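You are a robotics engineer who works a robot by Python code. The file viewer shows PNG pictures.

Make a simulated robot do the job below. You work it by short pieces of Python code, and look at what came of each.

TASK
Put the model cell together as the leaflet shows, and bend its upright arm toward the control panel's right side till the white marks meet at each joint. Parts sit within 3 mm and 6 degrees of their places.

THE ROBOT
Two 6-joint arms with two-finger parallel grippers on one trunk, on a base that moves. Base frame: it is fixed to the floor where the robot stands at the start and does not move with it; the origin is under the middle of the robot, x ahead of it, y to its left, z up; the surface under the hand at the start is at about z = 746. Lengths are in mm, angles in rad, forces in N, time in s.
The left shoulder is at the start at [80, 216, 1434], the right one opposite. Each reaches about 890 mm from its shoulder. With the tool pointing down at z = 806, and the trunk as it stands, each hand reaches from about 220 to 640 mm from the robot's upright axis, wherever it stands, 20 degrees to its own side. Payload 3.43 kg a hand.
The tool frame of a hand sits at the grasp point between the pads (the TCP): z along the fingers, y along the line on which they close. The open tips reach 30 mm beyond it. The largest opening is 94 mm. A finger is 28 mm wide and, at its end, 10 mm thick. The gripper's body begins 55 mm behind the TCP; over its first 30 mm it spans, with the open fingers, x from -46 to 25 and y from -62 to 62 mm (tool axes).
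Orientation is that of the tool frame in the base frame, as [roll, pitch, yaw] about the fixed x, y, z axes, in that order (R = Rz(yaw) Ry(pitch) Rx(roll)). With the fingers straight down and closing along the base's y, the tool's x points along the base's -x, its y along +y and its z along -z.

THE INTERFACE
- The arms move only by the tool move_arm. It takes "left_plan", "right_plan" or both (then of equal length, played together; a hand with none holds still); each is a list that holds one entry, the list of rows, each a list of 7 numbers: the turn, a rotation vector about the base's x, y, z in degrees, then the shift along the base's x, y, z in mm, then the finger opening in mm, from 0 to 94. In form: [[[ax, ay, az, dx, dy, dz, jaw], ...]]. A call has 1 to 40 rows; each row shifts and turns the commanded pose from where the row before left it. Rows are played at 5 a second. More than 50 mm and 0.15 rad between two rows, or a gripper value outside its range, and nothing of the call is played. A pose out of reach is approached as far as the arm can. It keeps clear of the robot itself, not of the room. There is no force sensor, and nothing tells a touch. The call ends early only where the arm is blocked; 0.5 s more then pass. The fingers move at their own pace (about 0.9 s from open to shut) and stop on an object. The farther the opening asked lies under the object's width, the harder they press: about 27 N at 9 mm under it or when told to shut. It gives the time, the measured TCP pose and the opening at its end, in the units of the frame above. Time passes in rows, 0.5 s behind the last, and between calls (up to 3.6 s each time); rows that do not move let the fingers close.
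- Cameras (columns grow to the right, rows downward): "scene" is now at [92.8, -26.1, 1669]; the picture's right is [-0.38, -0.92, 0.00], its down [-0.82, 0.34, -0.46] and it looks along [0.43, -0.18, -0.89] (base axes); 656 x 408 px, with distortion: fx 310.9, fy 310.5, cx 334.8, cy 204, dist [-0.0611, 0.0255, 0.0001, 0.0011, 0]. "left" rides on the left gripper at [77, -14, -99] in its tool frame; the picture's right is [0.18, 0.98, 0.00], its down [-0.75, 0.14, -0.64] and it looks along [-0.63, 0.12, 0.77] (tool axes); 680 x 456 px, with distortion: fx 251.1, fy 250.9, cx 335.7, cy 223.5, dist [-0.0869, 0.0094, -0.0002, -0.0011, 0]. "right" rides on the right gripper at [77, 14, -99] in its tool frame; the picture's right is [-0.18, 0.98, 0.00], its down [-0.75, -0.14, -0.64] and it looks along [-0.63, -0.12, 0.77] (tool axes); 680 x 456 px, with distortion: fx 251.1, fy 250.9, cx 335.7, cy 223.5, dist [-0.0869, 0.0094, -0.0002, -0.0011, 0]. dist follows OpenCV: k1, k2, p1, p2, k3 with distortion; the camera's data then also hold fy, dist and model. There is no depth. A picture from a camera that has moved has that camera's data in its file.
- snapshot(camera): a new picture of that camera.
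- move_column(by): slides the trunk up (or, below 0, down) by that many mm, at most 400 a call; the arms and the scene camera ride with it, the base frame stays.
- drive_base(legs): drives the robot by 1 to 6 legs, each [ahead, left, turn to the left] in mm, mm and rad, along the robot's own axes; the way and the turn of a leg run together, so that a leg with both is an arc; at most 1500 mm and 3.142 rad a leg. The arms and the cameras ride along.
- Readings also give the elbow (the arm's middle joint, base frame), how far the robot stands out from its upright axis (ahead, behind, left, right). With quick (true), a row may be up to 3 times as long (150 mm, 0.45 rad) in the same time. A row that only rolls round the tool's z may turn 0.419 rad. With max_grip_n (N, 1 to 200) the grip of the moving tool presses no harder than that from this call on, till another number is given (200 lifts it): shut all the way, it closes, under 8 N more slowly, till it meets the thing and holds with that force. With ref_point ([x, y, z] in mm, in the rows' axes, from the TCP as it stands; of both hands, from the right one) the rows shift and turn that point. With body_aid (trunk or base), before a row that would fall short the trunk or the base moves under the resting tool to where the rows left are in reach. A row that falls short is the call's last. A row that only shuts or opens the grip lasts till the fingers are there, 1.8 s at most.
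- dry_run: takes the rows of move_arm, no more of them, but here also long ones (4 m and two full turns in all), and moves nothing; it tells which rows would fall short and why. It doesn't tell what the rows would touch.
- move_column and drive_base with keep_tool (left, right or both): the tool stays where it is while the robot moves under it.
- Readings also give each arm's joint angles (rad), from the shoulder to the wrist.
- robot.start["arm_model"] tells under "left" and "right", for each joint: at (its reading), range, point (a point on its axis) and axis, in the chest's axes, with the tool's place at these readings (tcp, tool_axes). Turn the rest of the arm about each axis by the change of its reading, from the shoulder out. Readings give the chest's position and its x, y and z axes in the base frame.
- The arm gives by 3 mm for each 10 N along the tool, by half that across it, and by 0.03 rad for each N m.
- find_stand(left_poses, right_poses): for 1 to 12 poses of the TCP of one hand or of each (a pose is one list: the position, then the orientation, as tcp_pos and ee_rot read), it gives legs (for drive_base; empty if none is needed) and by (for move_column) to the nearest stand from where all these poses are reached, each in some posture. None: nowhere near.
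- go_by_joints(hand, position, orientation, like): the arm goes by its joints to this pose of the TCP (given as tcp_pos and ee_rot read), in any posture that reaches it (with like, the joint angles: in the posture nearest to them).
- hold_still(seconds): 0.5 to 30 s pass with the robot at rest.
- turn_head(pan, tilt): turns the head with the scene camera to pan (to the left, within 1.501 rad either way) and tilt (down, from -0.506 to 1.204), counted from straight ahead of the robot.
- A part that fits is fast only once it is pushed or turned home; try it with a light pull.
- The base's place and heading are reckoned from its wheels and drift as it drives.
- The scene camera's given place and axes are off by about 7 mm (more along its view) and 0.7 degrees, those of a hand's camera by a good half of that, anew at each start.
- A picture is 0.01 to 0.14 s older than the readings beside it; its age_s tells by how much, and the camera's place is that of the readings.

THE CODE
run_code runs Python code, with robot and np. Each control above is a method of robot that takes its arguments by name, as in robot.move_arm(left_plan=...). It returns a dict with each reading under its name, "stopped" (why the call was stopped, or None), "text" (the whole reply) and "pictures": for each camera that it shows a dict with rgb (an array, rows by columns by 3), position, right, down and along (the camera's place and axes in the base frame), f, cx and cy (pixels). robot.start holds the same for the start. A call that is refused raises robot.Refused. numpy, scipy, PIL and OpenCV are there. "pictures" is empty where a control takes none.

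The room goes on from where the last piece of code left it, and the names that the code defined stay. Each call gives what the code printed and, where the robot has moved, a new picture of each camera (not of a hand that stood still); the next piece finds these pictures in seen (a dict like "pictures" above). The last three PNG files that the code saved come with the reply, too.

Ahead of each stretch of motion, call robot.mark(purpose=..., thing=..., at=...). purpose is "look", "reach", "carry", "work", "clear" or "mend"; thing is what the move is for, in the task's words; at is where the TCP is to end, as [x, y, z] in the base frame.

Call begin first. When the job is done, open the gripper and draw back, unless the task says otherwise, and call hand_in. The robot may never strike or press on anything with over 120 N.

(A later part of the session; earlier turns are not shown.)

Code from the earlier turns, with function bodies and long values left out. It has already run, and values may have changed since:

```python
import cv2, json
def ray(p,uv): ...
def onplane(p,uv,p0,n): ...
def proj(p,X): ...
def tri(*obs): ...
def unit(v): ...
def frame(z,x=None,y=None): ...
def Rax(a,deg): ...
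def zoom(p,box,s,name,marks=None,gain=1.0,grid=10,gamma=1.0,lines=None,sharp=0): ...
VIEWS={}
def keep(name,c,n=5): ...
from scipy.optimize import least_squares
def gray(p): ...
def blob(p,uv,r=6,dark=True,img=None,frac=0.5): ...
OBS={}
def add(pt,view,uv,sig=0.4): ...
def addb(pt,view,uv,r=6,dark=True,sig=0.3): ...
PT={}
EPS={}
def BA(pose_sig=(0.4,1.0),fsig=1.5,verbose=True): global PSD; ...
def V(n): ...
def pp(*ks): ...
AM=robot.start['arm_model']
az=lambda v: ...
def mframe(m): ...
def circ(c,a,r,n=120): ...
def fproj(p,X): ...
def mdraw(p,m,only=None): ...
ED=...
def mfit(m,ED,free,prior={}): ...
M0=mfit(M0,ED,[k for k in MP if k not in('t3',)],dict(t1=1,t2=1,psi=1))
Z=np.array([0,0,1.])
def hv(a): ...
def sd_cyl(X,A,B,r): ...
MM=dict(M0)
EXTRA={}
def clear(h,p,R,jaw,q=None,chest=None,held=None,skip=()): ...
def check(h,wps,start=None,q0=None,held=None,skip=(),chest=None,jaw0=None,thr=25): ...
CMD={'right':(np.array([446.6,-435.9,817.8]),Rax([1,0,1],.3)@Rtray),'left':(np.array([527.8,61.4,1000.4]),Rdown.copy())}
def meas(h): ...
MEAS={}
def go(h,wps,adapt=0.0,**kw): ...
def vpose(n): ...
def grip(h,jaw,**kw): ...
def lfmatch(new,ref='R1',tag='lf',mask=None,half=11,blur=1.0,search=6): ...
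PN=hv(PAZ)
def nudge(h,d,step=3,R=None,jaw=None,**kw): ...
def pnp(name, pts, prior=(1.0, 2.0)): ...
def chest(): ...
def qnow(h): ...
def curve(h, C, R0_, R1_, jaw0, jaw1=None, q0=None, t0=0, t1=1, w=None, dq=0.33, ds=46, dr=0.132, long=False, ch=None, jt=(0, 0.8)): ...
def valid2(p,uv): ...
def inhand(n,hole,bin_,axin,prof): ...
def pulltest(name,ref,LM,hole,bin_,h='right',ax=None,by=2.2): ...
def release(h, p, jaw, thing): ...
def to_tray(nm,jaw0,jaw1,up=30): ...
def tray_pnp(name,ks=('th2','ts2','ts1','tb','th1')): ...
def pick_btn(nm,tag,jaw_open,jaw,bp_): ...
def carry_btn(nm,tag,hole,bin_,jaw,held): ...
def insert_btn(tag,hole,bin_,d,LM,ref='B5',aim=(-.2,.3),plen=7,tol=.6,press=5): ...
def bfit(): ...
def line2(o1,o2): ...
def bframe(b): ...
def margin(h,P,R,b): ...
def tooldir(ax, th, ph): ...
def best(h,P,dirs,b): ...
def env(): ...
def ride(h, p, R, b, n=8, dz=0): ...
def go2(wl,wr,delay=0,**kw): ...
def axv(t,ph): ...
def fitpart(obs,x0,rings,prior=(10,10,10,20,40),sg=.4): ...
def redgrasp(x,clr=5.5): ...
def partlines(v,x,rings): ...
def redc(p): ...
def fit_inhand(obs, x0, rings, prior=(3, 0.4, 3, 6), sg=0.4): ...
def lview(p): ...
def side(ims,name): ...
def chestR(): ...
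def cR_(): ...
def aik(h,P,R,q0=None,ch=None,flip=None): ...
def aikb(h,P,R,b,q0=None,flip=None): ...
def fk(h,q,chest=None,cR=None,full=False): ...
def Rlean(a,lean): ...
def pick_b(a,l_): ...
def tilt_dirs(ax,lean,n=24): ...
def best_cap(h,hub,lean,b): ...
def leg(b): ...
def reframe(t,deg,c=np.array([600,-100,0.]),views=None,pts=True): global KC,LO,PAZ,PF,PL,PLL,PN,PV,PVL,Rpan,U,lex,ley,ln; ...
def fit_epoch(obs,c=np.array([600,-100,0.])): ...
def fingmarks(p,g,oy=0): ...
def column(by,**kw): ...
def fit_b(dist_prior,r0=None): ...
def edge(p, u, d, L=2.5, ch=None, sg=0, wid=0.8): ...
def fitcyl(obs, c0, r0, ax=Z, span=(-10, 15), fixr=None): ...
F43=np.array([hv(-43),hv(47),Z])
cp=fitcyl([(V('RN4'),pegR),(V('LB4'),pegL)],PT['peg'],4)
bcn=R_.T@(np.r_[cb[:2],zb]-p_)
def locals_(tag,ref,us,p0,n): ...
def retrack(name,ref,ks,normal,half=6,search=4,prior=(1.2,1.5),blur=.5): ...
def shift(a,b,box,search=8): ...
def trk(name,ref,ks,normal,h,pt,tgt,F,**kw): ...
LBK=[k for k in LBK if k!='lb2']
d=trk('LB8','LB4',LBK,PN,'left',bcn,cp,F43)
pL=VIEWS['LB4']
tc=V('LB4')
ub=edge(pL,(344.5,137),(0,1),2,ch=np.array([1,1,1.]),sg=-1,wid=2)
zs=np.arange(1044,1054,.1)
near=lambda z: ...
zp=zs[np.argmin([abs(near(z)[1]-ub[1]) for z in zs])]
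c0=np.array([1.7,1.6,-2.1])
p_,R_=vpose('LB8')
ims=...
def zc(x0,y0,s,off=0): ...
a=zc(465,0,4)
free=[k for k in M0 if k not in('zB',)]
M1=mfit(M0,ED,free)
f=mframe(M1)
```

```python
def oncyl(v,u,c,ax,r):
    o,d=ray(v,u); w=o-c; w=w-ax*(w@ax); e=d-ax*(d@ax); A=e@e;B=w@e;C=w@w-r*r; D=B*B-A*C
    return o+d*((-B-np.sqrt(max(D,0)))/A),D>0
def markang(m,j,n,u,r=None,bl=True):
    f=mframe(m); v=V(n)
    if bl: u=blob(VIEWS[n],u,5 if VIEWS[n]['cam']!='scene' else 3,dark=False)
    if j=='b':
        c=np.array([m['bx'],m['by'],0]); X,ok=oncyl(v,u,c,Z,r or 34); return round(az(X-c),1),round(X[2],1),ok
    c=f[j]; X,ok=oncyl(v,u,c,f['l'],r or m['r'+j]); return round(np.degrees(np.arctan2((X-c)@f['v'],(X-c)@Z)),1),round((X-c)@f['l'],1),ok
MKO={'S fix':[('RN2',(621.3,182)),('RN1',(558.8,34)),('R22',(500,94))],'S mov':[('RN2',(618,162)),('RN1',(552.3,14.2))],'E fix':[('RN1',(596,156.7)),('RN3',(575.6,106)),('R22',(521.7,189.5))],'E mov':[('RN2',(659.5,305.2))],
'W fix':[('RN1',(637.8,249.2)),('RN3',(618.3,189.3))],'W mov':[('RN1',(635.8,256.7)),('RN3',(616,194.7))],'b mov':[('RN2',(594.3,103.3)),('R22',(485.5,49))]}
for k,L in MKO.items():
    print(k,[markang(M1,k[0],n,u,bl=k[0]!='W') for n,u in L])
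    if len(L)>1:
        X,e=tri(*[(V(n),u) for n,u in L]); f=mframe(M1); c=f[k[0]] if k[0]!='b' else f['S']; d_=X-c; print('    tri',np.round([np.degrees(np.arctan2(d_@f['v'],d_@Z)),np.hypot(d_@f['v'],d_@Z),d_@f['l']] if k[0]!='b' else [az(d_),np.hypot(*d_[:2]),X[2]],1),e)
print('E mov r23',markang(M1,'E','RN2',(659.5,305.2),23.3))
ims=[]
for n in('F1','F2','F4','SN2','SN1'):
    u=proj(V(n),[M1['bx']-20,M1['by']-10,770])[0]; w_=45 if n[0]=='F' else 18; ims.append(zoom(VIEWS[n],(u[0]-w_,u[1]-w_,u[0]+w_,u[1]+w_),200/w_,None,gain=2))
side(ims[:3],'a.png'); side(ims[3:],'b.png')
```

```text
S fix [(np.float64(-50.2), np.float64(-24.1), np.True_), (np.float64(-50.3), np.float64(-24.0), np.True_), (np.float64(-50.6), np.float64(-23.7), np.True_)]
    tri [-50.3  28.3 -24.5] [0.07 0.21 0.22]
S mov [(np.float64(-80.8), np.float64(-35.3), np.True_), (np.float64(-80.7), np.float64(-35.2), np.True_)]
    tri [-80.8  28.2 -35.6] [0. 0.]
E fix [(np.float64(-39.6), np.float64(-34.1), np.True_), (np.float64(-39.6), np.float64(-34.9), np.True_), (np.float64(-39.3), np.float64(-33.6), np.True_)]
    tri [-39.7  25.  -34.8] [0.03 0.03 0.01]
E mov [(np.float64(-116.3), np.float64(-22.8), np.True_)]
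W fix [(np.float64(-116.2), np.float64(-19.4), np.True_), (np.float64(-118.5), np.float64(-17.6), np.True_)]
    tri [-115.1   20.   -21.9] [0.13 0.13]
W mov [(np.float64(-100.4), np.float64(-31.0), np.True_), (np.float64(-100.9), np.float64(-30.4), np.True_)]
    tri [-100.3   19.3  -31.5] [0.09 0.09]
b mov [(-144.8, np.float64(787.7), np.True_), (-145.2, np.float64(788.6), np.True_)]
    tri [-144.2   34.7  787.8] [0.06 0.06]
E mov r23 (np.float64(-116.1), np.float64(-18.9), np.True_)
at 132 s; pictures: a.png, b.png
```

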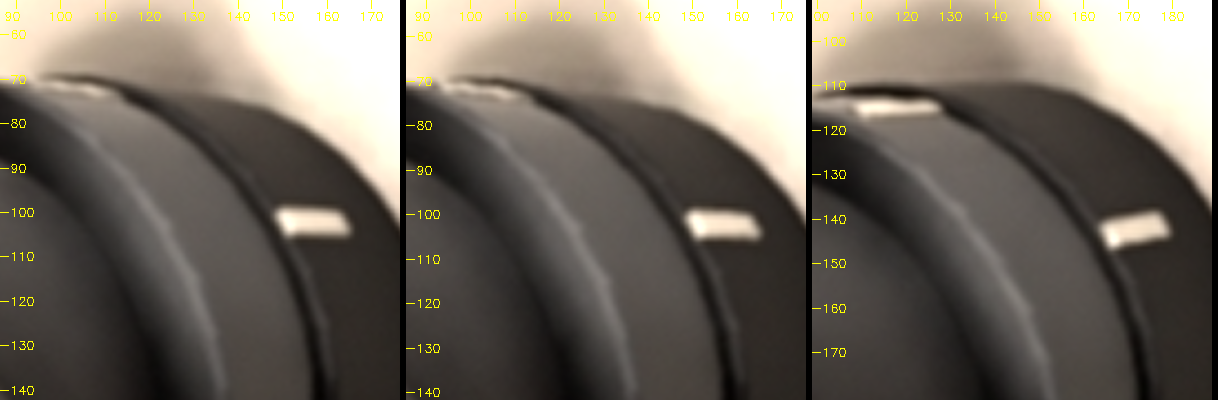

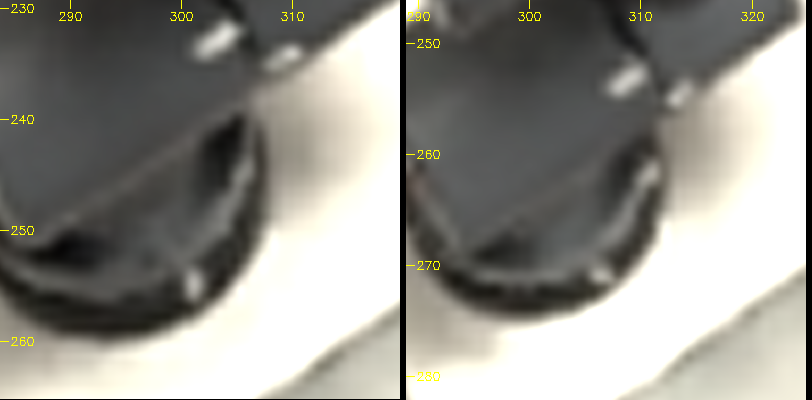

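```python
print('base fix',markang(M1,'b','F4',(172,142.5),34.7,bl=False),markang(M1,'b','F1',(157,102.3),34.7,bl=False),markang(M1,'b','SN2',(301,255),34.7))
MM.update(M1); MM['zB']=795; print(np.array(AM['left']['range']))
def mm(**k): m=dict(MM); m.update(k); return m
def lgrasp(m,lam,tip=-17):
    f=mframe(m); z=-f['l']*np.cos(np.radians(lam))-f['d2']*np.sin(np.radians(lam)); x=-f['d2']*np.cos(np.radians(lam))+f['l']*np.sin(np.radians(lam))
    return f['W']+f['l']*tip-z*30,frame(z,x=x)
seq=[(0,0),(15,0),(30,0),(30,25),(30,50),(30,75)]
rg=np.array(AM['left']['range'])
for zc_ in(1481,1400,1330):
    for lam in(-15,0,15,30):
        P,R=zip(*[lgrasp(mm(t1=a,t2=b),lam) for a,b in seq]); q=aik('left',np.array(P),np.array(R),qnow('left'),np.r_[chest()[:2],zc_])
        m=np.minimum(q-rg[:,0],rg[:,1]-q); m[:,3]=np.minimum(m[:,3],q[:,3]-.2); m[:,2]=9
        print(zc_,lam,'margin',m.min(1),m.argmin(1),q[0],q[-1])
```

```text
base fix (171.3, np.float64(771.6), np.True_) (171.6, np.float64(773.1), np.True_) (171.2, np.float64(772.6), np.True_)
[[-1.87  1.87]
 [-1.15  2.16]
 [ 0.    0.  ]
 [ 0.03  2.57]
 [-2.86  2.86]
 [-2.01  2.01]
 [-3.    3.  ]]
1481 -15 margin [0.76 0.77 0.78 0.85 0.72 0.57] [5 5 5 5 3 3] [-0.17 -0.18 -0.    1.52  1.94 -1.24 -1.92] [-0.06  0.24 -0.    0.77  1.83 -1.07 -0.36]
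1481 0 margin [ 0.8   0.76  0.71  0.68  0.45 -0.31] [3 5 5 5 3 3] [-0.15 -0.23 -0.    1.76  1.59 -1.18 -1.62] [ 0.    0.55  0.   -0.11  1.75 -1.4  -0.56]
1481 15 margin [ 0.61  0.65  0.57  0.5  -0.3  -0.62] [3 5 5 5 3 3] [-0.17 -0.24 -0.    1.96  1.23 -1.21 -1.3 ] [ 0.01  0.6   0.   -0.42  1.6  -1.63 -0.5 ]
1481 30 margin [ 0.47  0.49  0.4   0.33 -0.52 -0.95] [3 5 5 5 3 3] [-0.25 -0.19 -0.    2.09  0.9  -1.35 -1.02] [-0.01  0.64 -0.   -0.75  1.5  -1.85 -0.48]
1400 -15 margin [0.74 0.86 0.87 0.94 0.98 0.99] [3 5 5 5 5 5] [-0.17 -0.23 -0.    1.83  1.85 -1.16 -1.66] [-0.06  0.08 -0.    1.27  1.63 -1.01  0.04]
1400 0 margin [0.54 0.71 0.71 0.69 0.67 0.66] [3 3 5 5 5 5] [-0.15 -0.24 -0.    2.02  1.48 -1.19 -1.34] [ 0.    0.28  0.    0.94  1.65 -1.34 -0.09]
1400 15 margin [ 0.38  0.57  0.51  0.45  0.42 -0.24] [3 5 5 5 5 3] [-0.17 -0.2  -0.    2.18  1.15 -1.31 -1.05] [ 0.01  0.67  0.   -0.04  1.61 -1.63 -0.43]
1400 30 margin [ 0.28  0.36  0.3   0.25 -0.2  -0.57] [3 5 5 5 3 3] [-0.25 -0.1  -0.    2.28  0.87 -1.52 -0.81] [-0.01  0.71 -0.   -0.37  1.52 -1.86 -0.4 ]
1330 -15 margin [0.52 0.64 0.8  0.88 0.96 0.99] [3 3 3 3 3 5] [-0.17 -0.23 -0.    2.04  1.75 -1.11 -1.43] [-0.06  0.04 -0.    1.54  1.48 -1.02  0.31]
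1330 0 margin [0.35 0.52 0.69 0.68 0.68 0.68] [3 3 5 5 5 5] [-0.15 -0.2  -0.    2.21  1.4  -1.22 -1.1 ] [ 0.    0.21  0.    1.29  1.59 -1.33  0.18]
1330 15 margin [0.23 0.45 0.46 0.42 0.41 0.4 ] [3 3 5 5 5 5] [-0.17 -0.11 -0.    2.34  1.1  -1.42 -0.82] [ 0.01  0.42  0.    0.91  1.63 -1.61  0.02]
1330 30 margin [ 0.16  0.24  0.22  0.19  0.18 -0.28] [3 5 5 5 5 3] [-0.25  0.03 -0.    2.41  0.88 -1.69 -0.61] [-0.01  0.79 -0.   -0.08  1.54 -1.86 -0.32]
at 132 s; pictures: none, as the robot has not moved
```

```python
def rgrasp(m,lam,tip=-31):
    # from the right side, closing across the hand link; lam leans the fingers toward the flange
    f=mframe(m); z=f['l']*np.cos(np.radians(lam))+f['d3']*np.sin(np.radians(lam)); x=-f['d3']*np.cos(np.radians(lam))+f['l']*np.sin(np.radians(lam))
    return f['W']+f['l']*tip-z*30,frame(z,x=x)
PSI0=MM['psi']; keepMM=dict(MM)
seqr=[dict(t1=30,t2=75,t3=0),dict(t1=30,t2=75,t3=-15),dict(t1=30,t2=75,t3=-15,psi=PSI0-22),dict(t1=30,t2=75,t3=-15,psi=PSI0-45)]
rgr=np.array(AM['right']['range'])
for zc_ in(1380,1340):
    for lam in(0,12,24):
        P,R=zip(*[rgrasp(mm(**s),lam) for s in seqr]); ch=np.r_[chest()[:2],zc_]; q=aik('right',np.array(P),np.array(R),qnow('right'),ch)
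        m=np.minimum(q-rgr[:,0],rgr[:,1]-q); m[:,3]=np.minimum(m[:,3],q[:,3]-.2); m[:,2]=9
        print(zc_,lam,'margin',m.min(1),m.argmin(1),q[0],q[-1])
        if zc_==1340:
            for s,p,R_,qq in zip(seqr,P,R,q):
                MM.update(s); c=clear('right',p,R_,56,qq,ch); MM.update(keepMM); print('     ',sorted((round(v),k) for k,v in c.items() if v<35 and k[1] not in('wB','ha','wA'))[:5])
```

```text
1380 0 margin [-0.36 -0.36  0.35  0.59] [3 3 5 5] [ 0.07  0.77 -0.   -0.16  1.39 -1.83 -0.35] [ 0.39  0.01 -0.    1.36  1.6  -1.42 -0.2 ]
1380 12 margin [0.33 0.32 0.55 0.83] [5 5 5 5] [ 0.09  0.53 -0.    0.67  1.47 -1.67 -0.13] [ 0.35 -0.12 -0.    1.5   1.65 -1.18 -0.2 ]
1380 24 margin [0.53 0.51 0.79 0.92] [5 5 5 1] [ 0.09  0.3  -0.    1.06  1.48 -1.48  0.05] [ 0.26 -0.23 -0.    1.61  1.73 -0.88 -0.25]
1340 0 margin [-0.21 -0.21  0.34  0.59] [3 3 5 5] [ 0.07  0.81 -0.   -0.01  1.4  -1.84 -0.3 ] [ 0.39 -0.01 -0.    1.52  1.58 -1.42 -0.06]
      [(-29, ('wrist', 'keys')), (-24, ('wrist', 'panel')), (-10, ('body', 'btn')), (0, ('body', 'keys')), (3, ('body', 'panel'))]
      [(-29, ('wrist', 'keys')), (-24, ('wrist', 'panel')), (-8, ('body', 'btn')), (7, ('body', 'panel')), (8, ('body', 'keys'))]
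      [(19, ('finger', 'fo'))]
      [(19, ('finger', 'fo'))]
1340 12 margin [0.32 0.31 0.55 0.84] [5 5 5 5] [ 0.09  0.45 -0.    0.93  1.49 -1.69  0.06] [ 0.35 -0.14 -0.    1.66  1.6  -1.17 -0.06]
      [(8, ('body', 'btn')), (15, ('wrist', 'keys')), (17, ('body', 'keys')), (18, ('fore', 'keys')), (20, ('finger', 'fo'))]
      [(13, ('body', 'btn')), (17, ('finger', 'fo')), (17, ('wrist', 'keys')), (20, ('fore', 'keys')), (22, ('body', 'keys'))]
      [(17, ('finger', 'fo'))]
      [(17, ('finger', 'fo'))]
1340 24 margin [0.51 0.52 0.79 0.81] [5 5 5 3] [ 0.09  0.27 -0.    1.24  1.47 -1.49  0.19] [ 0.26 -0.26 -0.    1.76  1.63 -0.87 -0.09]
      [(19, ('finger', 'fo')), (29, ('body', 'btn')), (31, ('cam', 'eA')), (35, ('body', 'eA'))]
      [(15, ('finger', 'fo')), (31, ('cam', 'eA')), (32, ('body', 'eA')), (34, ('body', 'btn'))]
      [(15, ('finger', 'fo')), (31, ('cam', 'eA')), (32, ('body', 'eA'))]
      [(15, ('finger', 'fo')), (31, ('cam', 'eA')), (32, ('body', 'eA'))]
at 132 s; pictures: none, as the robot has not moved
```

```python
LAM=-12; pgL,RgL=lgrasp(MM,LAM); DZ=-140
pre=pgL-RgL[:,2]*55
p_,R_=vpose('LB10'); free=p_+F43.T@c0; R0_=CMD['left'][1]
p1=free-R0_[:,2]*30
w=[(p1,R0_,56,30)]+curve('left',[p1,p1-R0_[:,2]*90,pre+np.array([60,-20,-DZ+10.]),pre-Z*DZ],R0_,RgL,56,t0=.05)
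EXTRA['beacon']=lambda X:sd_cyl(X,np.array([*PT['peg'][:2],1047]),np.array([*PT['peg'][:2],1080]),10)
EXTRA['fpeg']=lambda X:(lambda f:sd_cyl(X,f['F'],f['F']+f['d3']*8,4))(mframe(MM))
q=check('left',w,start=(free,R0_),jaw0=56,thr=60)
ch=chest()+Z*DZ
for s in(0,.5,1):
    c=clear('left',pre-Z*DZ*(1-s),RgL,56,q,chest()+Z*DZ*s); print(sorted((round(v),k) for k,v in c.items())[:3])
check('left',[(pgL,RgL,56,25)],start=(pre,RgL),q0=q,chest=ch,jaw0=56,thr=30); print(pre,pgL)
```

```text
curve 11 rows, bow [-0.06 -0.01 -0.06] pen 0.00
12 rows; max dq/row 0.25; limit margin 0.44; q end [ 0.03 -0.28  0.    2.05  1.74 -1.33 -1.42] 
  near: [((14.3, 0), ('finger', 'panel')), ((16.8, 0), ('finger', 'beacon')), ((24.4, 0), ('finger', 'peg')), ((30.9, 0), ('finger', 'btn')), ((35.9, 0), ('finger', 'keys')), ((42.4, 4), ('cam', 'wA')), ((43.2, 2), ('cam', 'ha')), ((50.2, 2), ('cam', 'fpeg')), ((51.3, 3), ('cam', 'wB'))]
[(102, ('finger', 'wA')), (106, ('finger', 'ha')), (108, ('finger', 'fpeg'))]
[(41, ('finger', 'wA')), (57, ('finger', 'fo')), (67, ('finger', 'wB'))]
[(28, ('finger', 'wA')), (36, ('finger', 'fo')), (61, ('finger', 'wB'))]
3 rows; max dq/row 0.07; limit margin 0.51; q end [-0.16 -0.23 -0.    2.05  1.69 -1.13 -1.4 ] 
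  near: [((9.0, 2), ('finger', 'wA')), ((11.4, 2), ('finger', 'wB')), ((13.7, 2), ('finger', 'fo')), ((25.2, 2), ('finger', 'ha'))]
[ 492.18   53.02 1052.49] [ 482.32    0.14 1063.92]
at 132 s; pictures: none, as the robot has not moved
```

```python
robot.mark(purpose='clear',thing='amber beacon',at=p1.tolist())
release('left',free-Z*.3,56,'beacon')
robot.mark(purpose='reach',thing="model's upright arm",at=pgL.tolist())
go('left',w)
column(DZ)
keep('LM1','left',5); keep('RM1','right',5); keep('SM1','scene',6)
u=proj(V('SM1'),PT['peg'])[0]
side([zoom(VIEWS['LM1'],(230,60,450,290),3.5,None,gain=1.5,grid=20,lines=mdraw(V('LM1'),MM)),zoom(VIEWS['SM1'],(u[0]-25,u[1]-25,u[0]+65,u[1]+75),7,None,gain=1.3)],'a.png')
```

```text
released 55.6
left at [ 492.23   52.45 1193.09] err [ 0.05 -0.57  0.61] rot err [ 0.15 -0.08  0.17] gap 55.6 q [0.031, -0.291, 0.0, 2.065, 1.735, -1.323, -1.417] t 136.0 chest z 1482.1
right at [ 431.47 -265.16  935.31] err [-0.95 -0.47  0.2 ] [ 0.02 -0.08  0.15]
left at [ 491.94   53.1  1053.63] err [-0.24  0.08  1.14] [ 0.18 -0.02  0.12]
chest [ 134.4  182.  1343.8] None 138.3
at 138 s; pictures: scene, right, left, a.png
```

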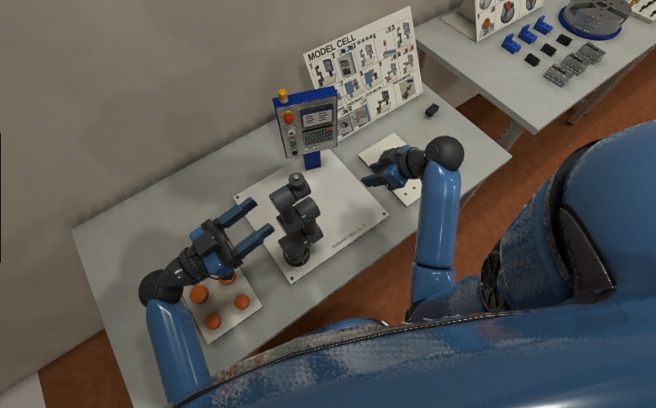

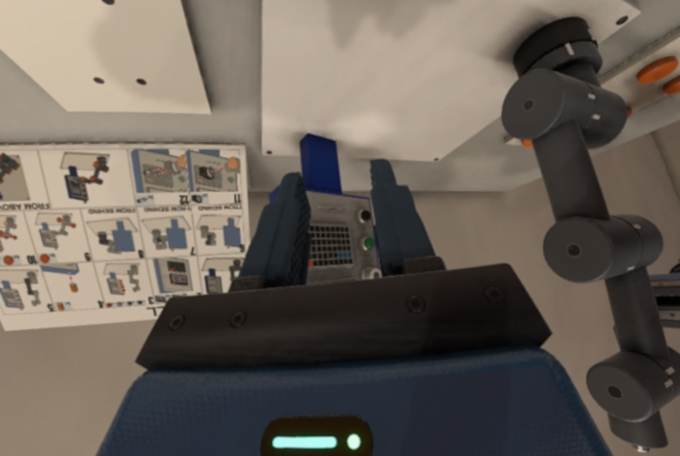

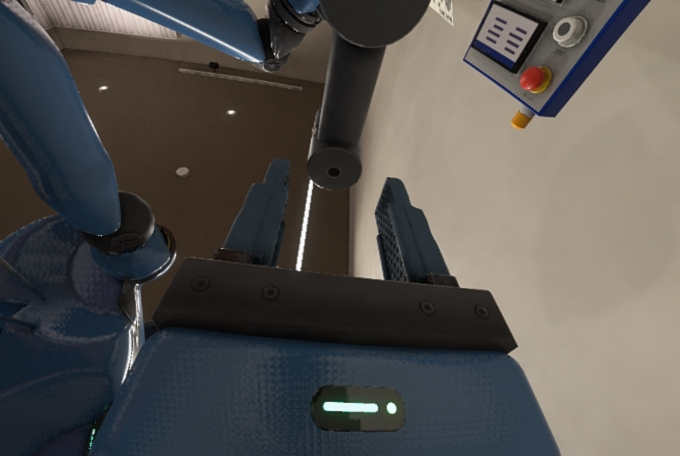

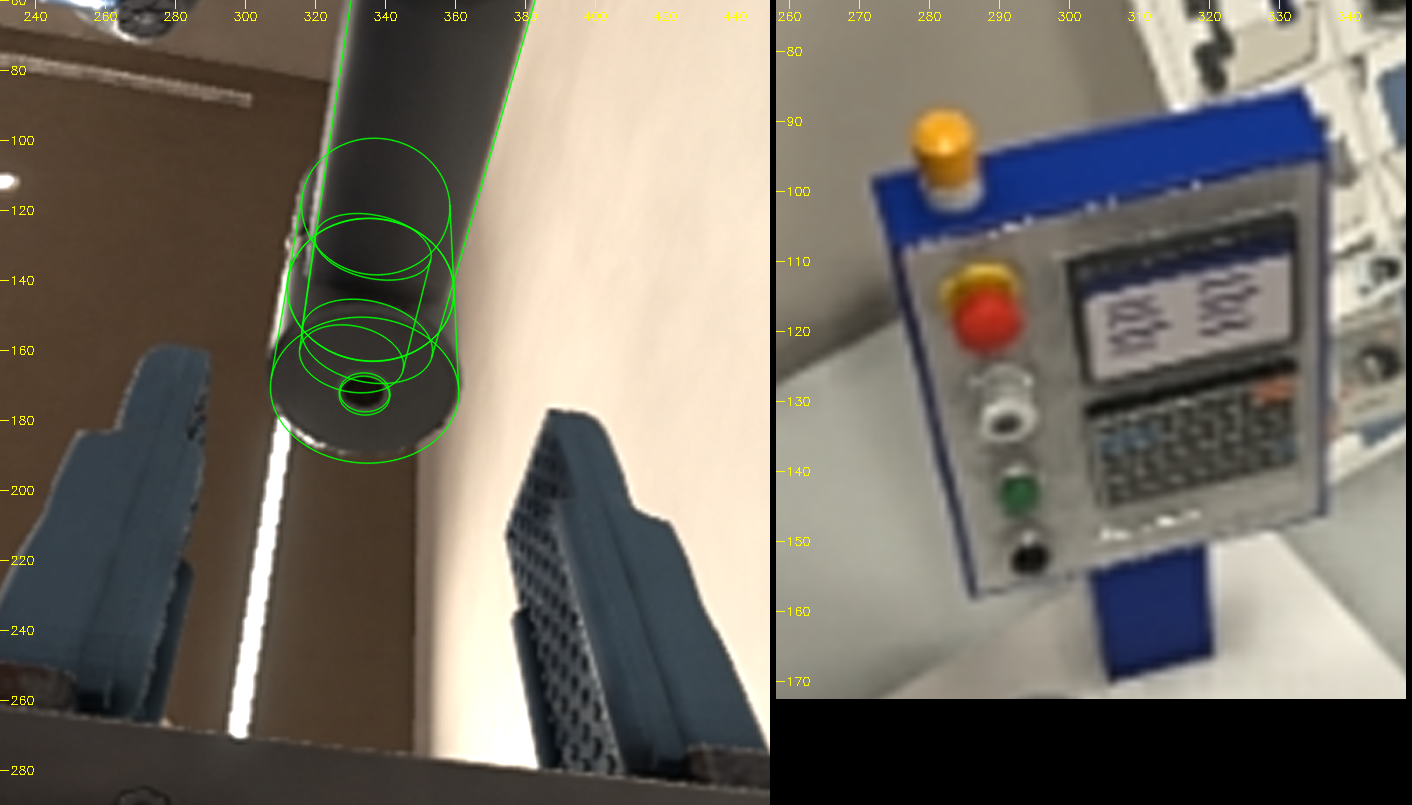

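```python
def holes(n,m,ks='SEW',r=7,show=True):
    f=mframe(m); v=V(n); out={}
    for k,o in zip('SEW',('b0','c0','f0')):
        if k not in ks: continue
        X=f[k]+f['l']*(m[o]-1); u=proj(v,X)[0]; D=np.linalg.norm(X-v['position']); u=blob(VIEWS[n],u,max(5,4.4*251/D*1.9)); out[k]=onplane(v,u,X,f['l'])
    a=lambda p,q:np.degrees(np.arctan2((q-p)@f['v'],(q-p)@Z))
    if show and len(out)==3:
        print('t1 %.1f t2 %.1f L %.1f %.1f'%(a(out['S'],out['E']),a(out['E'],out['W'])-a(out['S'],out['E']),np.linalg.norm(out['E']-out['S']),np.hypot((out['W']-out['E'])@f['v'],(out['W']-out['E'])@Z)),'S off',np.array([f['v'],Z])@(out['S']-f['S']))
    return out
def regR(n,extra=()):
    d={}
    EPS.pop(n,None)
    for k in('pFR','pFL','pNL','ts1','ts2','th1')+tuple(extra):
        u=proj(V(n),PT[k])[0]
        if 8<u[0]<672 and 8<u[1]<250: d[k]=blob(VIEWS[n],u,max(4,8*251/np.linalg.norm(PT[k]-V(n)['position'])))
    print({k:np.round(d[k]-proj(V(n),PT[k])[0],1).tolist() for k in d}); return pnp(n,d)
regR('RM1'); holes('RM1',MM)
robot.mark(purpose='reach',thing="model's upright arm",at=pgL.tolist())
go('left',[(pgL-RgL[:,2]*12,RgL,56,25),(pgL,RgL,56,12)])
grip('left',20)
def arc(h,c,ax,angs,jaw=None):
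    p,R=CMD[h]; return [(c+Rax(ax,a)@(p-c),Rax(ax,a)@R,jaw,50) for a in angs]
f=mframe(MM)
robot.mark(purpose='work',thing='shoulder joint',at=lgrasp(mm(t1=30.5),LAM)[0].tolist())
go('left',arc('left',f['S'],f['l'],[.8,1.7,2.6]))
keep('RM2','right',5); regR('RM2'); holes('RM2',mm(t1=2.6));
```

```text
{'pFR': [0.7, -0.2], 'pFL': [0.7, -0.3], 'pNL': [1.6, -1.1], 'ts1': [0.4, -0.4], 'ts2': [0.3, -0.3]}
pnp rms px 0.08 eps [-0.44  0.17  0.57 -0.32 -1.42  0.48]
t1 0.0 t2 -0.8 L 125.1 104.3 S off [ 0.83 -0.7 ]
left at [ 480.36   -0.72 1064.62] err [-1.96 -0.86  0.7 ] rot err [0.23 0.05 0.09] gap 55.6 q [-0.169, -0.243, 0.0, 2.056, 1.686, -1.126, -1.401] t 139.3 chest z 1343.7
gap 39.9 t 140.1 None
left at [ 489.21   -1.7  1064.  ] err [-3.08  0.01  0.3 ] rot err [-0.04 -0.29  0.22] gap 39.9 q [-0.159, -0.223, 0.0, 2.037, 1.689, -1.126, -1.363] t 141.0 chest z 1344.0
{'pFR': [0.8, 0.0], 'pFL': [0.7, -0.2], 'pNL': [1.4, -0.8], 'ts1': [0.3, -0.1], 'ts2': [0.3, 0.0]}
pnp rms px 0.10 eps [-0.4  -0.05  0.48 -0.23 -1.34  0.7 ]
t1 1.9 t2 -0.8 L 125.2 104.3 S off [ 0.82 -0.7 ]
at 141 s; pictures: scene, left
```

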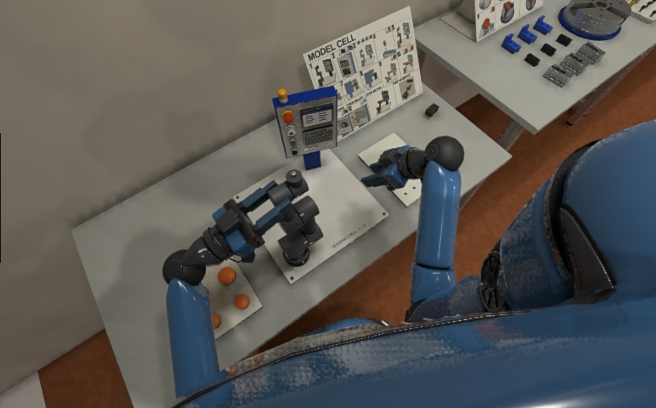

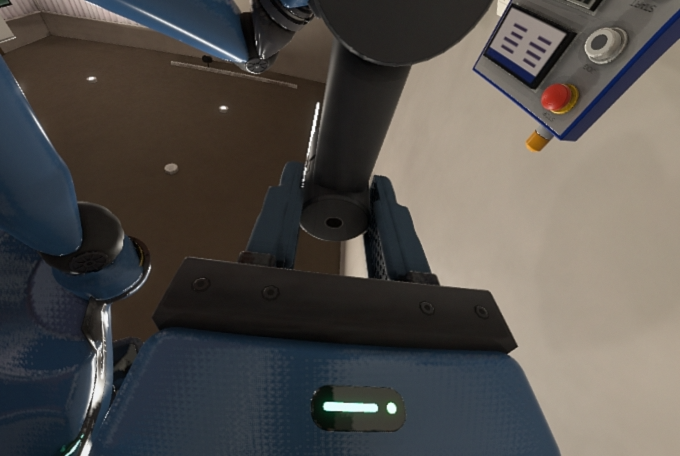

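```python
def ease(total,n):
    t=np.arange(1,n+1)/n; s=.35*t+.65*(1-np.cos(np.pi*t))/2; return total*s
MM.update(t1=30)
w=arc('left',f['S'],f['l'],ease(28.2,9)); check('left',w[-1:],thr=0)
go('left',w)
keep('RM3','right',6); keep('SM3','scene',6); regR('RM3'); holes('RM3',mm(t1=30.2))
u=proj(V('SM3'),f['S'])[0]
side([zoom(VIEWS['RM3'],(490,50,640,160),6,None,gain=2),zoom(VIEWS['SM3'],(u[0]-25,u[1]-45,u[0]+30,u[1]+20),10,None,gain=1.6)],'a.png')
```

```text
4 rows; max dq/row 0.11; limit margin 0.58; q end [-0.06 -0.   -0.    1.73  1.7  -1.14 -0.93] 
  near: [((-16.2, 3), ('finger', 'wA')), ((-13.1, 3), ('finger', 'fo'))]
left at [ 593.36  -19.58 1034.84] err [-1.55  1.14  2.38] rot err [-0.01  0.1   0.25] gap 39.9 q [-0.063, -0.01, 0.0, 1.751, 1.691, -1.134, -0.923] t 143.3 chest z 1343.5
{'pFR': [-0.6, -0.1], 'pFL': [-0.6, -0.0], 'pNL': [-0.4, -0.8], 'ts1': [-1.3, -0.3], 'ts2': [-1.4, -0.2]}
pnp rms px 0.08 eps [0.62 0.12 0.59 0.15 0.69 0.75]
t1 29.7 t2 4.5 L 125.2 109.7 S off [ 1.36 -0.91]
at 143 s; pictures: scene, left, a.png
```

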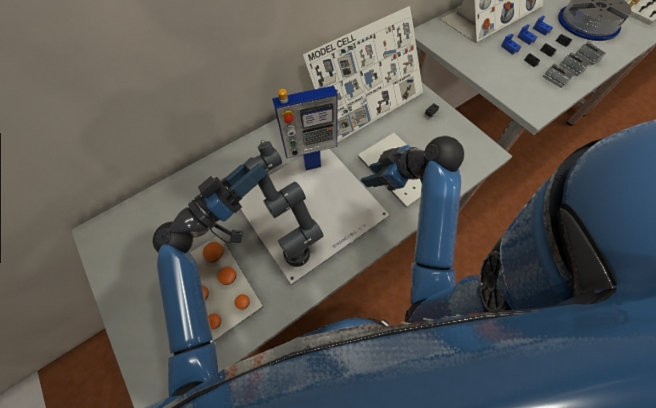

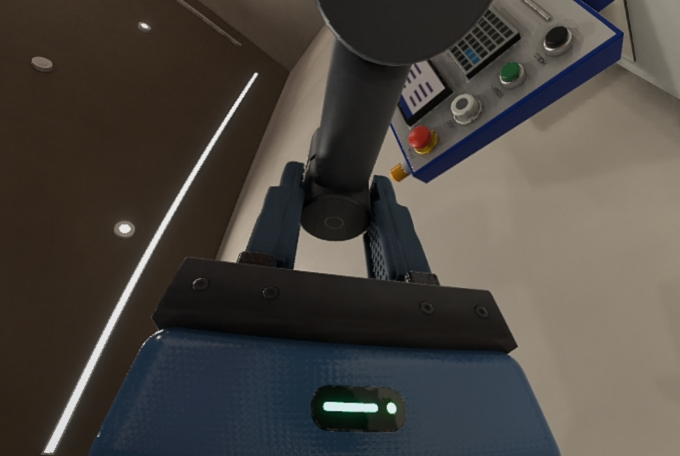

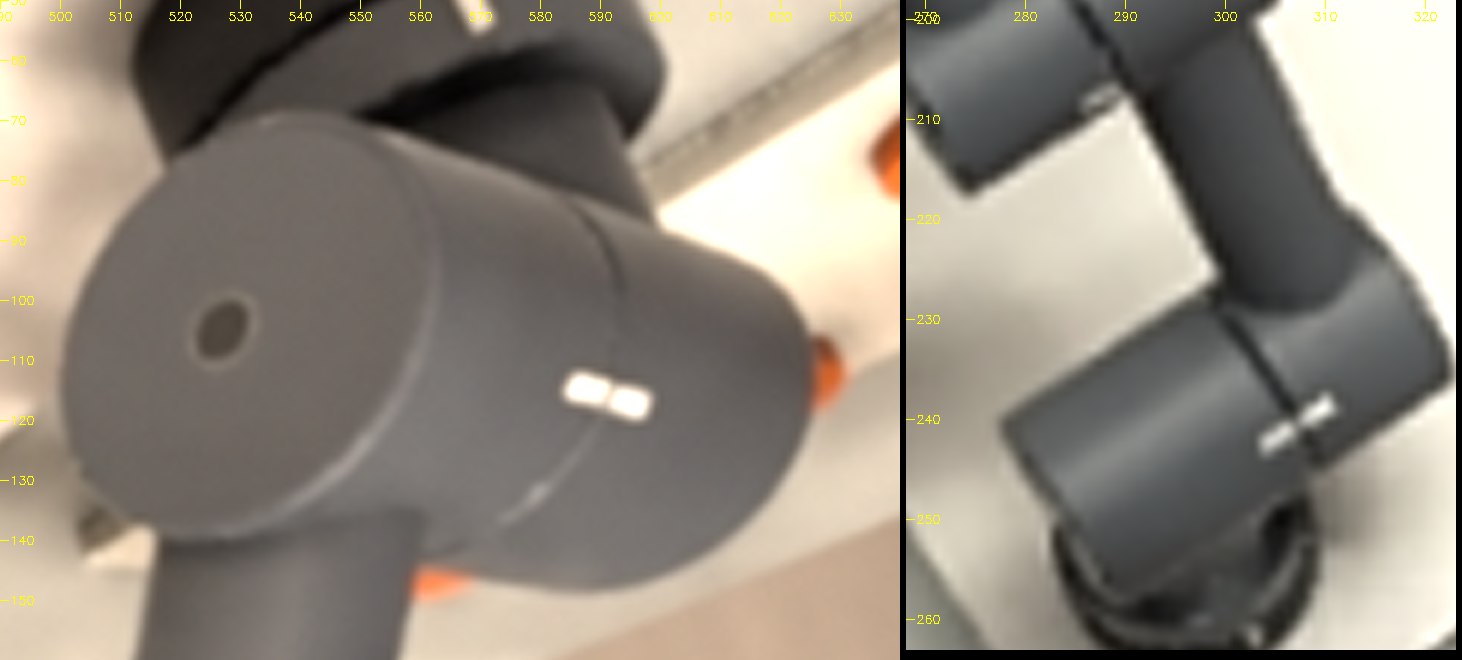

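```python
def mk2(m,j,n,r=None):
    # the two marks side by side at a joint
    pass
print('S',markang(MM,'S','RM3',(587.7,114.6),bl=False),markang(MM,'S','RM3',(595,117.2),bl=False))
MM.update(t1=29.8,rW=20.3); f=mframe(MM)
w=arc('left',f['E'],f['l'],ease(75.5,16))
q=qnow('left')
for i in(3,7,11,15):
    MM.update(t2=ease(75.5,16)[i]); q=aik('left',w[i][0],w[i][1],q)[0]; c=clear('left',w[i][0],w[i][1],40,q,chest()); print(q,sorted((round(v),k) for k,v in c.items() if k[1] not in('wA','wB','fo','ha','fpeg'))[:2])
robot.mark(purpose='work',thing='elbow joint',at=w[-1][0].tolist())
go('left',w)
keep('RM4','right',6); keep('SM4','scene',6); regR('RM4'); holes('RM4',MM)
u=proj(V('SM4'),f['E'])[0]
zoom(VIEWS['SM4'],(u[0]-45,u[1]-55,u[0]+45,u[1]+55),9,'a.png',gain=1.6); zoom(VIEWS['RM4'],(380,50,640,290),5,'b.png',gain=2,grid=20);
```

```text
S (np.float64(-50.6), np.float64(-36.2), np.True_) (np.float64(-49.8), np.float64(-24.0), np.True_)
[-0.05  0.02 -0.    1.68  1.67 -1.11 -0.71] [(59, ('finger', 'eB')), (62, ('body', 'eB'))]
[-0.04  0.05 -0.    1.58  1.62 -1.09 -0.34] [(59, ('finger', 'eB')), (62, ('body', 'eB'))]
[-0.04  0.06 -0.    1.49  1.57 -1.08  0.03] [(59, ('finger', 'eB')), (62, ('body', 'eB'))]
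[-0.04  0.06 -0.    1.45  1.53 -1.08  0.24] [(59, ('finger', 'eB')), (62, ('body', 'eB'))]
left at [641.78 -27.8  921.83] err [5.62 0.57 2.97] rot err [0.13 0.25 0.58] gap 39.8 q [-0.04, 0.072, 0.0, 1.456, 1.527, -1.075, 0.258] t 146.8 chest z 1344.0
{'pFR': [0.6, 0.3], 'pFL': [0.2, 0.4], 'pNL': [0.4, 0.6], 'ts1': [1.0, 0.2], 'ts2': [1.1, 0.2]}
pnp rms px 0.08 eps [-0.53  0.   -0.27  0.8  -0.51 -0.67]
t1 32.1 t2 72.2 L 125.2 101.6 S off [ 1.23 -0.87]
at 147 s; pictures: scene, left, a.png, b.png
```

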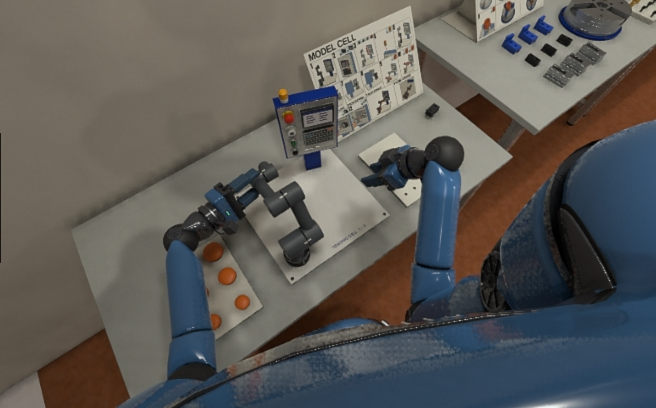

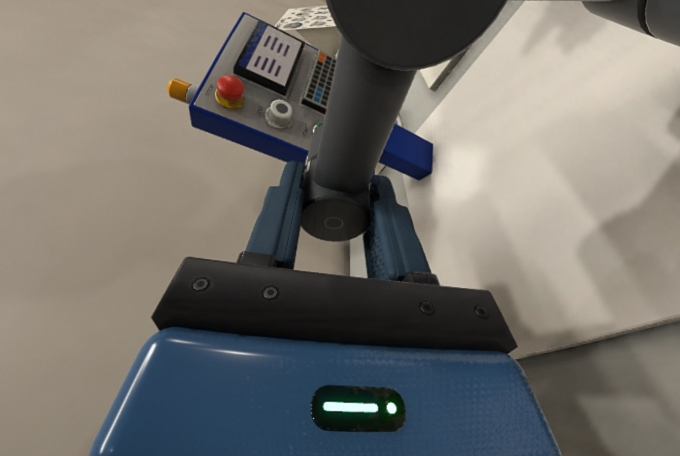

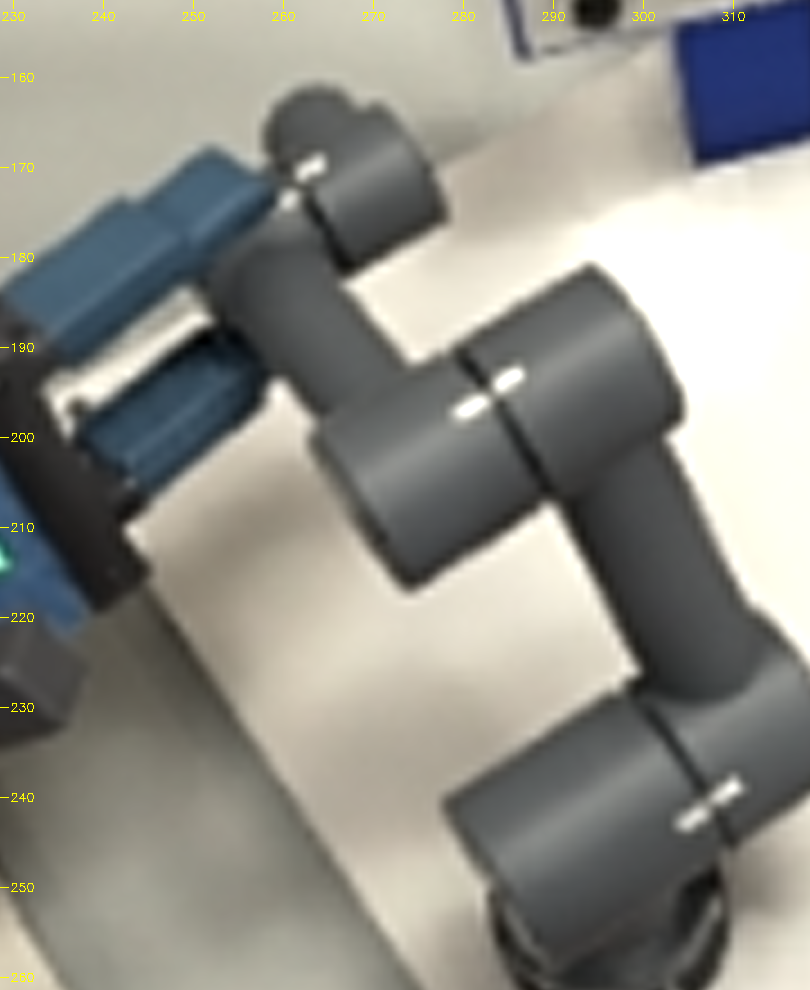

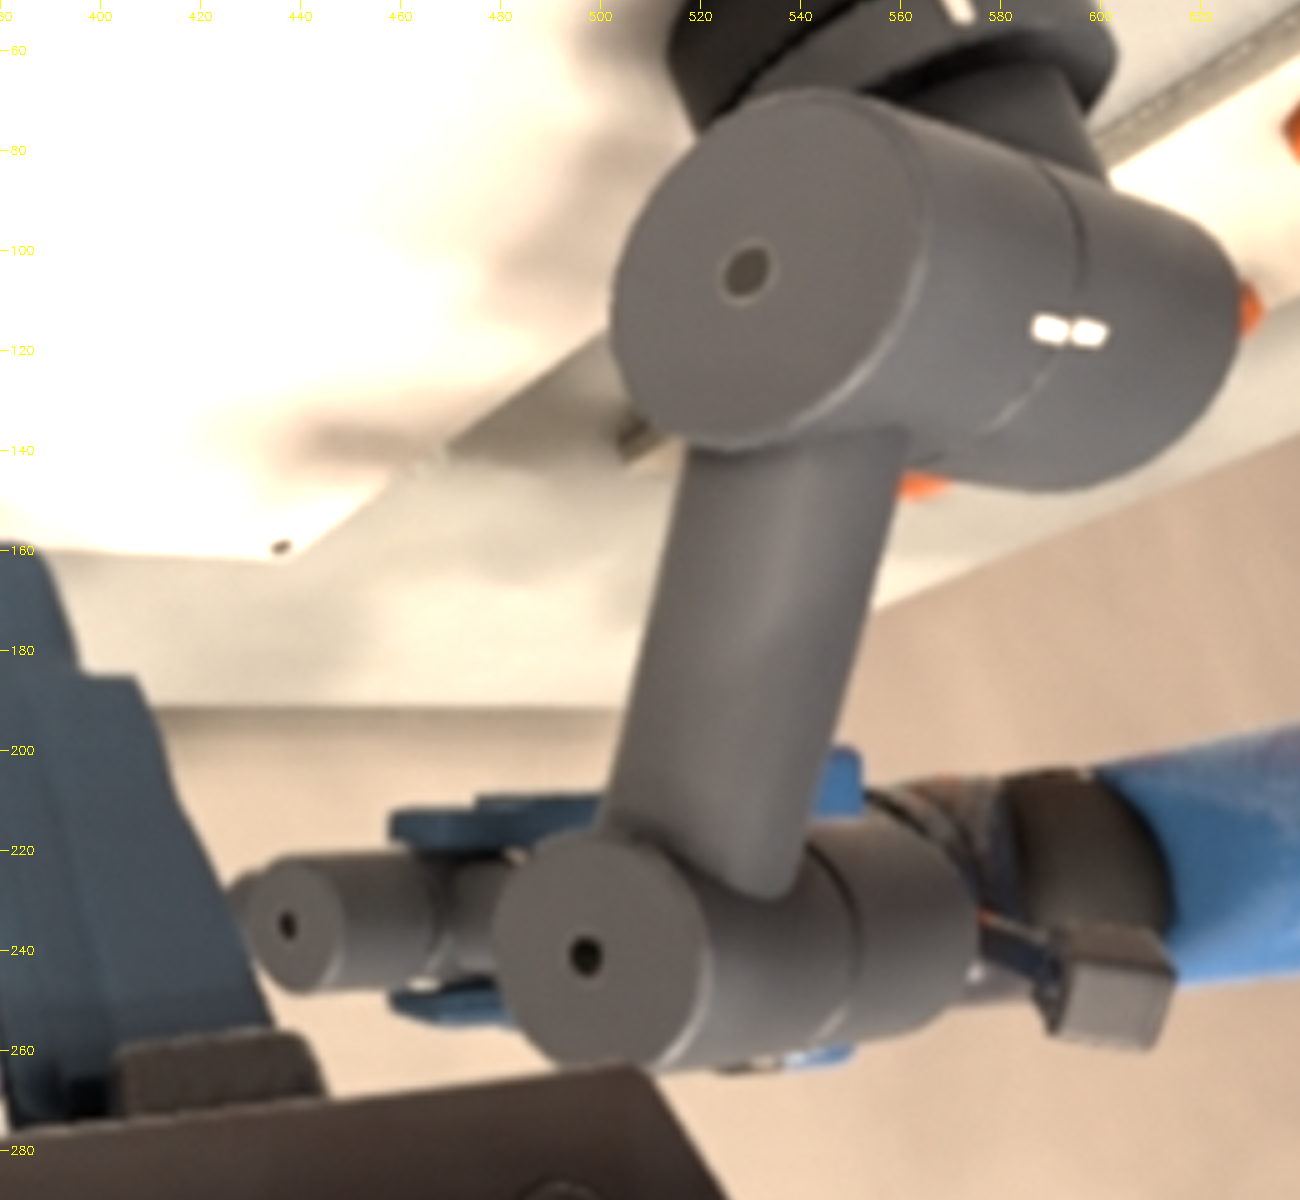

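```python
HG=dict(MM); # geometry by the holes
HG.update(bx=481.2,by=-12.6,z1=839.5,L1=125.1,L2=105.2,b0=-73.5,c0=-73.2,f0=-61,psi=-10.1,t1=0,t2=0,t3=0)
f=mframe(HG); print(f['S']+f['l']*HG['b0']-PT['hS'],f['E']+f['l']*HG['c0']-PT['hE'],f['W']+f['l']*HG['f0']-PT['hW'])
def hpts(m):
    f=mframe(m); return dict(hS=f['S']+f['l']*m['b0'],hE=f['E']+f['l']*m['c0'],hW=f['W']+f['l']*m['f0'],gS=f['S']+f['l']*m['a1'],gE=f['E']+f['l']*m['d1'],gW=f['W']+f['l']*m['e1'])
def hblob(n,m,k):
    v=V(n); X=hpts(m)[k]; return blob(VIEWS[n],proj(v,X)[0],max(4.5,4.4*251/np.linalg.norm(X-v['position'])*1.9))
def jfit(obs,m,free=('psi','t1','t2'),sd=3):
    def res(x):
        H=hpts({**m,**dict(zip(free,x))}); return np.r_[np.concatenate([(fproj(V(n),H[k][None])[0]-u)/.4 for n,k,u in obs]),(x-[m[k] for k in free])/sd]
    s=least_squares(res,[m[k] for k in free]); o={**m,**dict(zip(free,map(float,s.x)))}; print({k:round(o[k],1) for k in free},'res px',s.fun[:-len(free)]*.4,'sd',np.sqrt(np.diag(np.linalg.inv(s.jac.T@s.jac)))); return o
jfit([('RM1',k,hblob('RM1',HG,k)) for k in('hS','hE','hW')],HG)
m4=jfit([('RM4','hS',blob(VIEWS['RM4'],(529.3,104.3),8)),('RM4','hE',blob(VIEWS['RM4'],(497.3,241.3),7)),('RM4','hW',blob(VIEWS['RM4'],(437.6,235),5))],{**HG,'t1':32,'t2':73})
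for k in('pFL','pNL','pNR'): add(k,'SM4',blob(VIEWS['SM4'],proj(V('SM4'),PT[k])[0],3.5))
d_={k:OBS[k].pop('SM4')[0] for k in('pFL','pNL','pNR')}; d_.pop('pFL'); pnp('SM4',d_)
def spot(p,u,r=2.2):
    g=gray(p); c=np.array(u,float)
    for i in range(3):
        a=np.arange(-r,r+.01,.2); U_,V_=np.meshgrid(c[0]+a,c[1]+a); w=cv2.remap(g.astype(np.float32),U_.astype(np.float32),V_.astype(np.float32),cv2.INTER_CUBIC); w=np.clip(w-(w.max()*.5+np.percentile(w,15)*.5),0,None)*(np.hypot(U_-c[0],V_-c[1])<r); c=np.array([(w*U_).sum(),(w*V_).sum()])/w.sum()
    return c
for j,us in dict(S=[(309.5,239.3),(305.5,242.5)],E=[(285,193.6),(280.8,196.8)],W=[(263.2,170)]).items(): print(j,[markang(m4,j,'SM4',spot(VIEWS['SM4'],u),bl=False)[:2] for u in us])
print('S',[markang(m4,'S','RM4',spot(VIEWS['RM4'],u,3.5),bl=False)[:2] for u in[(590,115.7),(598,116.6)]]); print(MEAS['left'],CMD['left'][0])
```

```text
[0.37 0.35 0.03] [ 0.18  0.13 -0.08] [ 0.4  -0.4  -0.37]
{'psi': -10.5, 't1': -0.1, 't2': -0.3} res px [ 0.13  0.2  -0.03 -0.2  -0.    0.01] sd [0.24 0.19 0.35]
{'psi': -10.1, 't1': 32.1, 't2': 72.0} res px [ 0.11  0.43  0.11  0.02 -0.19 -0.01] sd [0.2  0.18 0.4 ]
pnp rms px 0.05 eps [ 0.11 -0.05  0.07  0.17  0.37 -0.05]
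Traceback (most recent call last):
  File "code122", line 15, in <module>
    d_={k:OBS[k].pop('SM4')[0] for k in('pFL','pNL','pNR')}; d_.pop('pFL'); pnp('SM4',d_)
                                                                            ~~~^^^^^^^^^^
  File "code29", line 8, in pnp
    s=least_squares(res,np.zeros(6),loss='soft_l1'); EPS[name]=s.x; print('pnp rms px %.2f'%(np.sqrt(np.mean(s.fun[:-6]**2))*.35),'eps',s.x); return vpose(name)
                                                                                                                                                     ~~~~~^^^^^^
  File "code22", line 15, in vpose
    v=V(n); M,t=camtool(v['cam']); R=Rc(v)@M.T; return v['position']-R@t,R
                ~~~~~~~^^^^^^^^^^
  File "code22", line 10, in camtool
    M,t=MG[h]; d=CAL[h]; return M@Rot.from_rotvec(d[3:]/1000).as_matrix(),t+M@d[:3]
        ~~^^^
KeyError: 'scene'
at 147 s; pictures: none, as the robot has not moved
```

```python
_vpose0=vpose
def vpose(n): return None if VIEWS[n]['cam']=='scene' else _vpose0(n)
def spot(p,u,r=2.2):
    g=gray(p); c=np.array(u,float)
    for i in range(3):
        a=np.arange(-r,r+.01,.2); U_,V_=np.meshgrid(c[0]+a,c[1]+a); w=cv2.remap(g.astype(np.float32),U_.astype(np.float32),V_.astype(np.float32),cv2.INTER_CUBIC); w=np.clip(w-(w.max()*.5+np.percentile(w,15)*.5),0,None)*(np.hypot(U_-c[0],V_-c[1])<r); c=np.array([(w*U_).sum(),(w*V_).sum()])/w.sum()
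    return c
for j,us in dict(S=[(309.5,239.3),(305.5,242.5)],E=[(285,193.6),(280.8,196.8)],W=[(263.2,170)]).items(): print(j,[np.array(markang(m4,j,'SM4',spot(VIEWS['SM4'],u),bl=False)[:2]) for u in us])
print('S',[np.array(markang(m4,'S','RM4',spot(VIEWS['RM4'],u,3.5),bl=False)[:2]) for u in[(590,115.7),(598,116.6)]]); print(MEAS['left'],CMD['left'][0])
fa=mframe(m4); fb=mframe({**m4,'t1':30.3,'t2':75.4}); print(fb['W']-fa['W'])
```

```text
S [array([-50.3, -36.5]), array([-52.6, -24.3])]
E [array([-10.1, -36.1]), array([-12.9, -24.2])]
W [array([  0. , -33.1])]
S [array([-48.9, -32.3]), array([-50.7, -21. ])]
{'cam': array([640.73, -27.17, 921.95]), 'fk': array([642.85, -28.05, 921.91]), 'rd': array([642.8, -28.8, 921.5])} [636.16 -28.37 918.85]
[-4.02  0.72 -0.8 ]
at 147 s; pictures: none, as the robot has not moved
```

```python
robot.mark(purpose='work',thing='elbow joint',at=(meas('left')[0]+fb['W']-fa['W']).tolist())
nudge('left',fb['W']-fa['W']+np.array([0,-.3,0]),step=2.2)
def look(tag,m,ks=('hS','hE','hW')):
    keep('R'+tag,'right',5); keep('S'+tag,'scene',6); regR('R'+tag); return jfit([('R'+tag,k,hblob('R'+tag,m,k)) for k in ks],m)
m5=look('M5',{**m4,'t1':31,'t2':74})
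u=proj(V('SM5'),mframe(m5)['E'])[0]
zoom(VIEWS['SM5'],(u[0]-45,u[1]-55,u[0]+45,u[1]+55),9,'a.png',gain=1.6);
```

```text
left at [641.01 -28.69 921.52] err [ 8.87 -0.74  3.47] rot err [0.15 0.55 0.61] gap 39.8 q [-0.044, 0.068, 0.0, 1.463, 1.525, -1.072, 0.267] t 147.5 chest z 1343.4
{'pFR': [0.4, 0.0], 'pFL': [0.0, -0.1], 'pNL': [0.3, -0.1], 'ts1': [0.4, 0.1], 'ts2': [0.4, 0.1]}
pnp rms px 0.08 eps [-0.24 -0.03 -0.07 -0.19 -0.37  0.19]
{'psi': -10.1, 't1': 31.9, 't2': 73.1} res px [-0.01  0.36  0.12  0.12 -0.27 -0.01] sd [0.2  0.18 0.39]
at 148 s; pictures: scene, a.png
```

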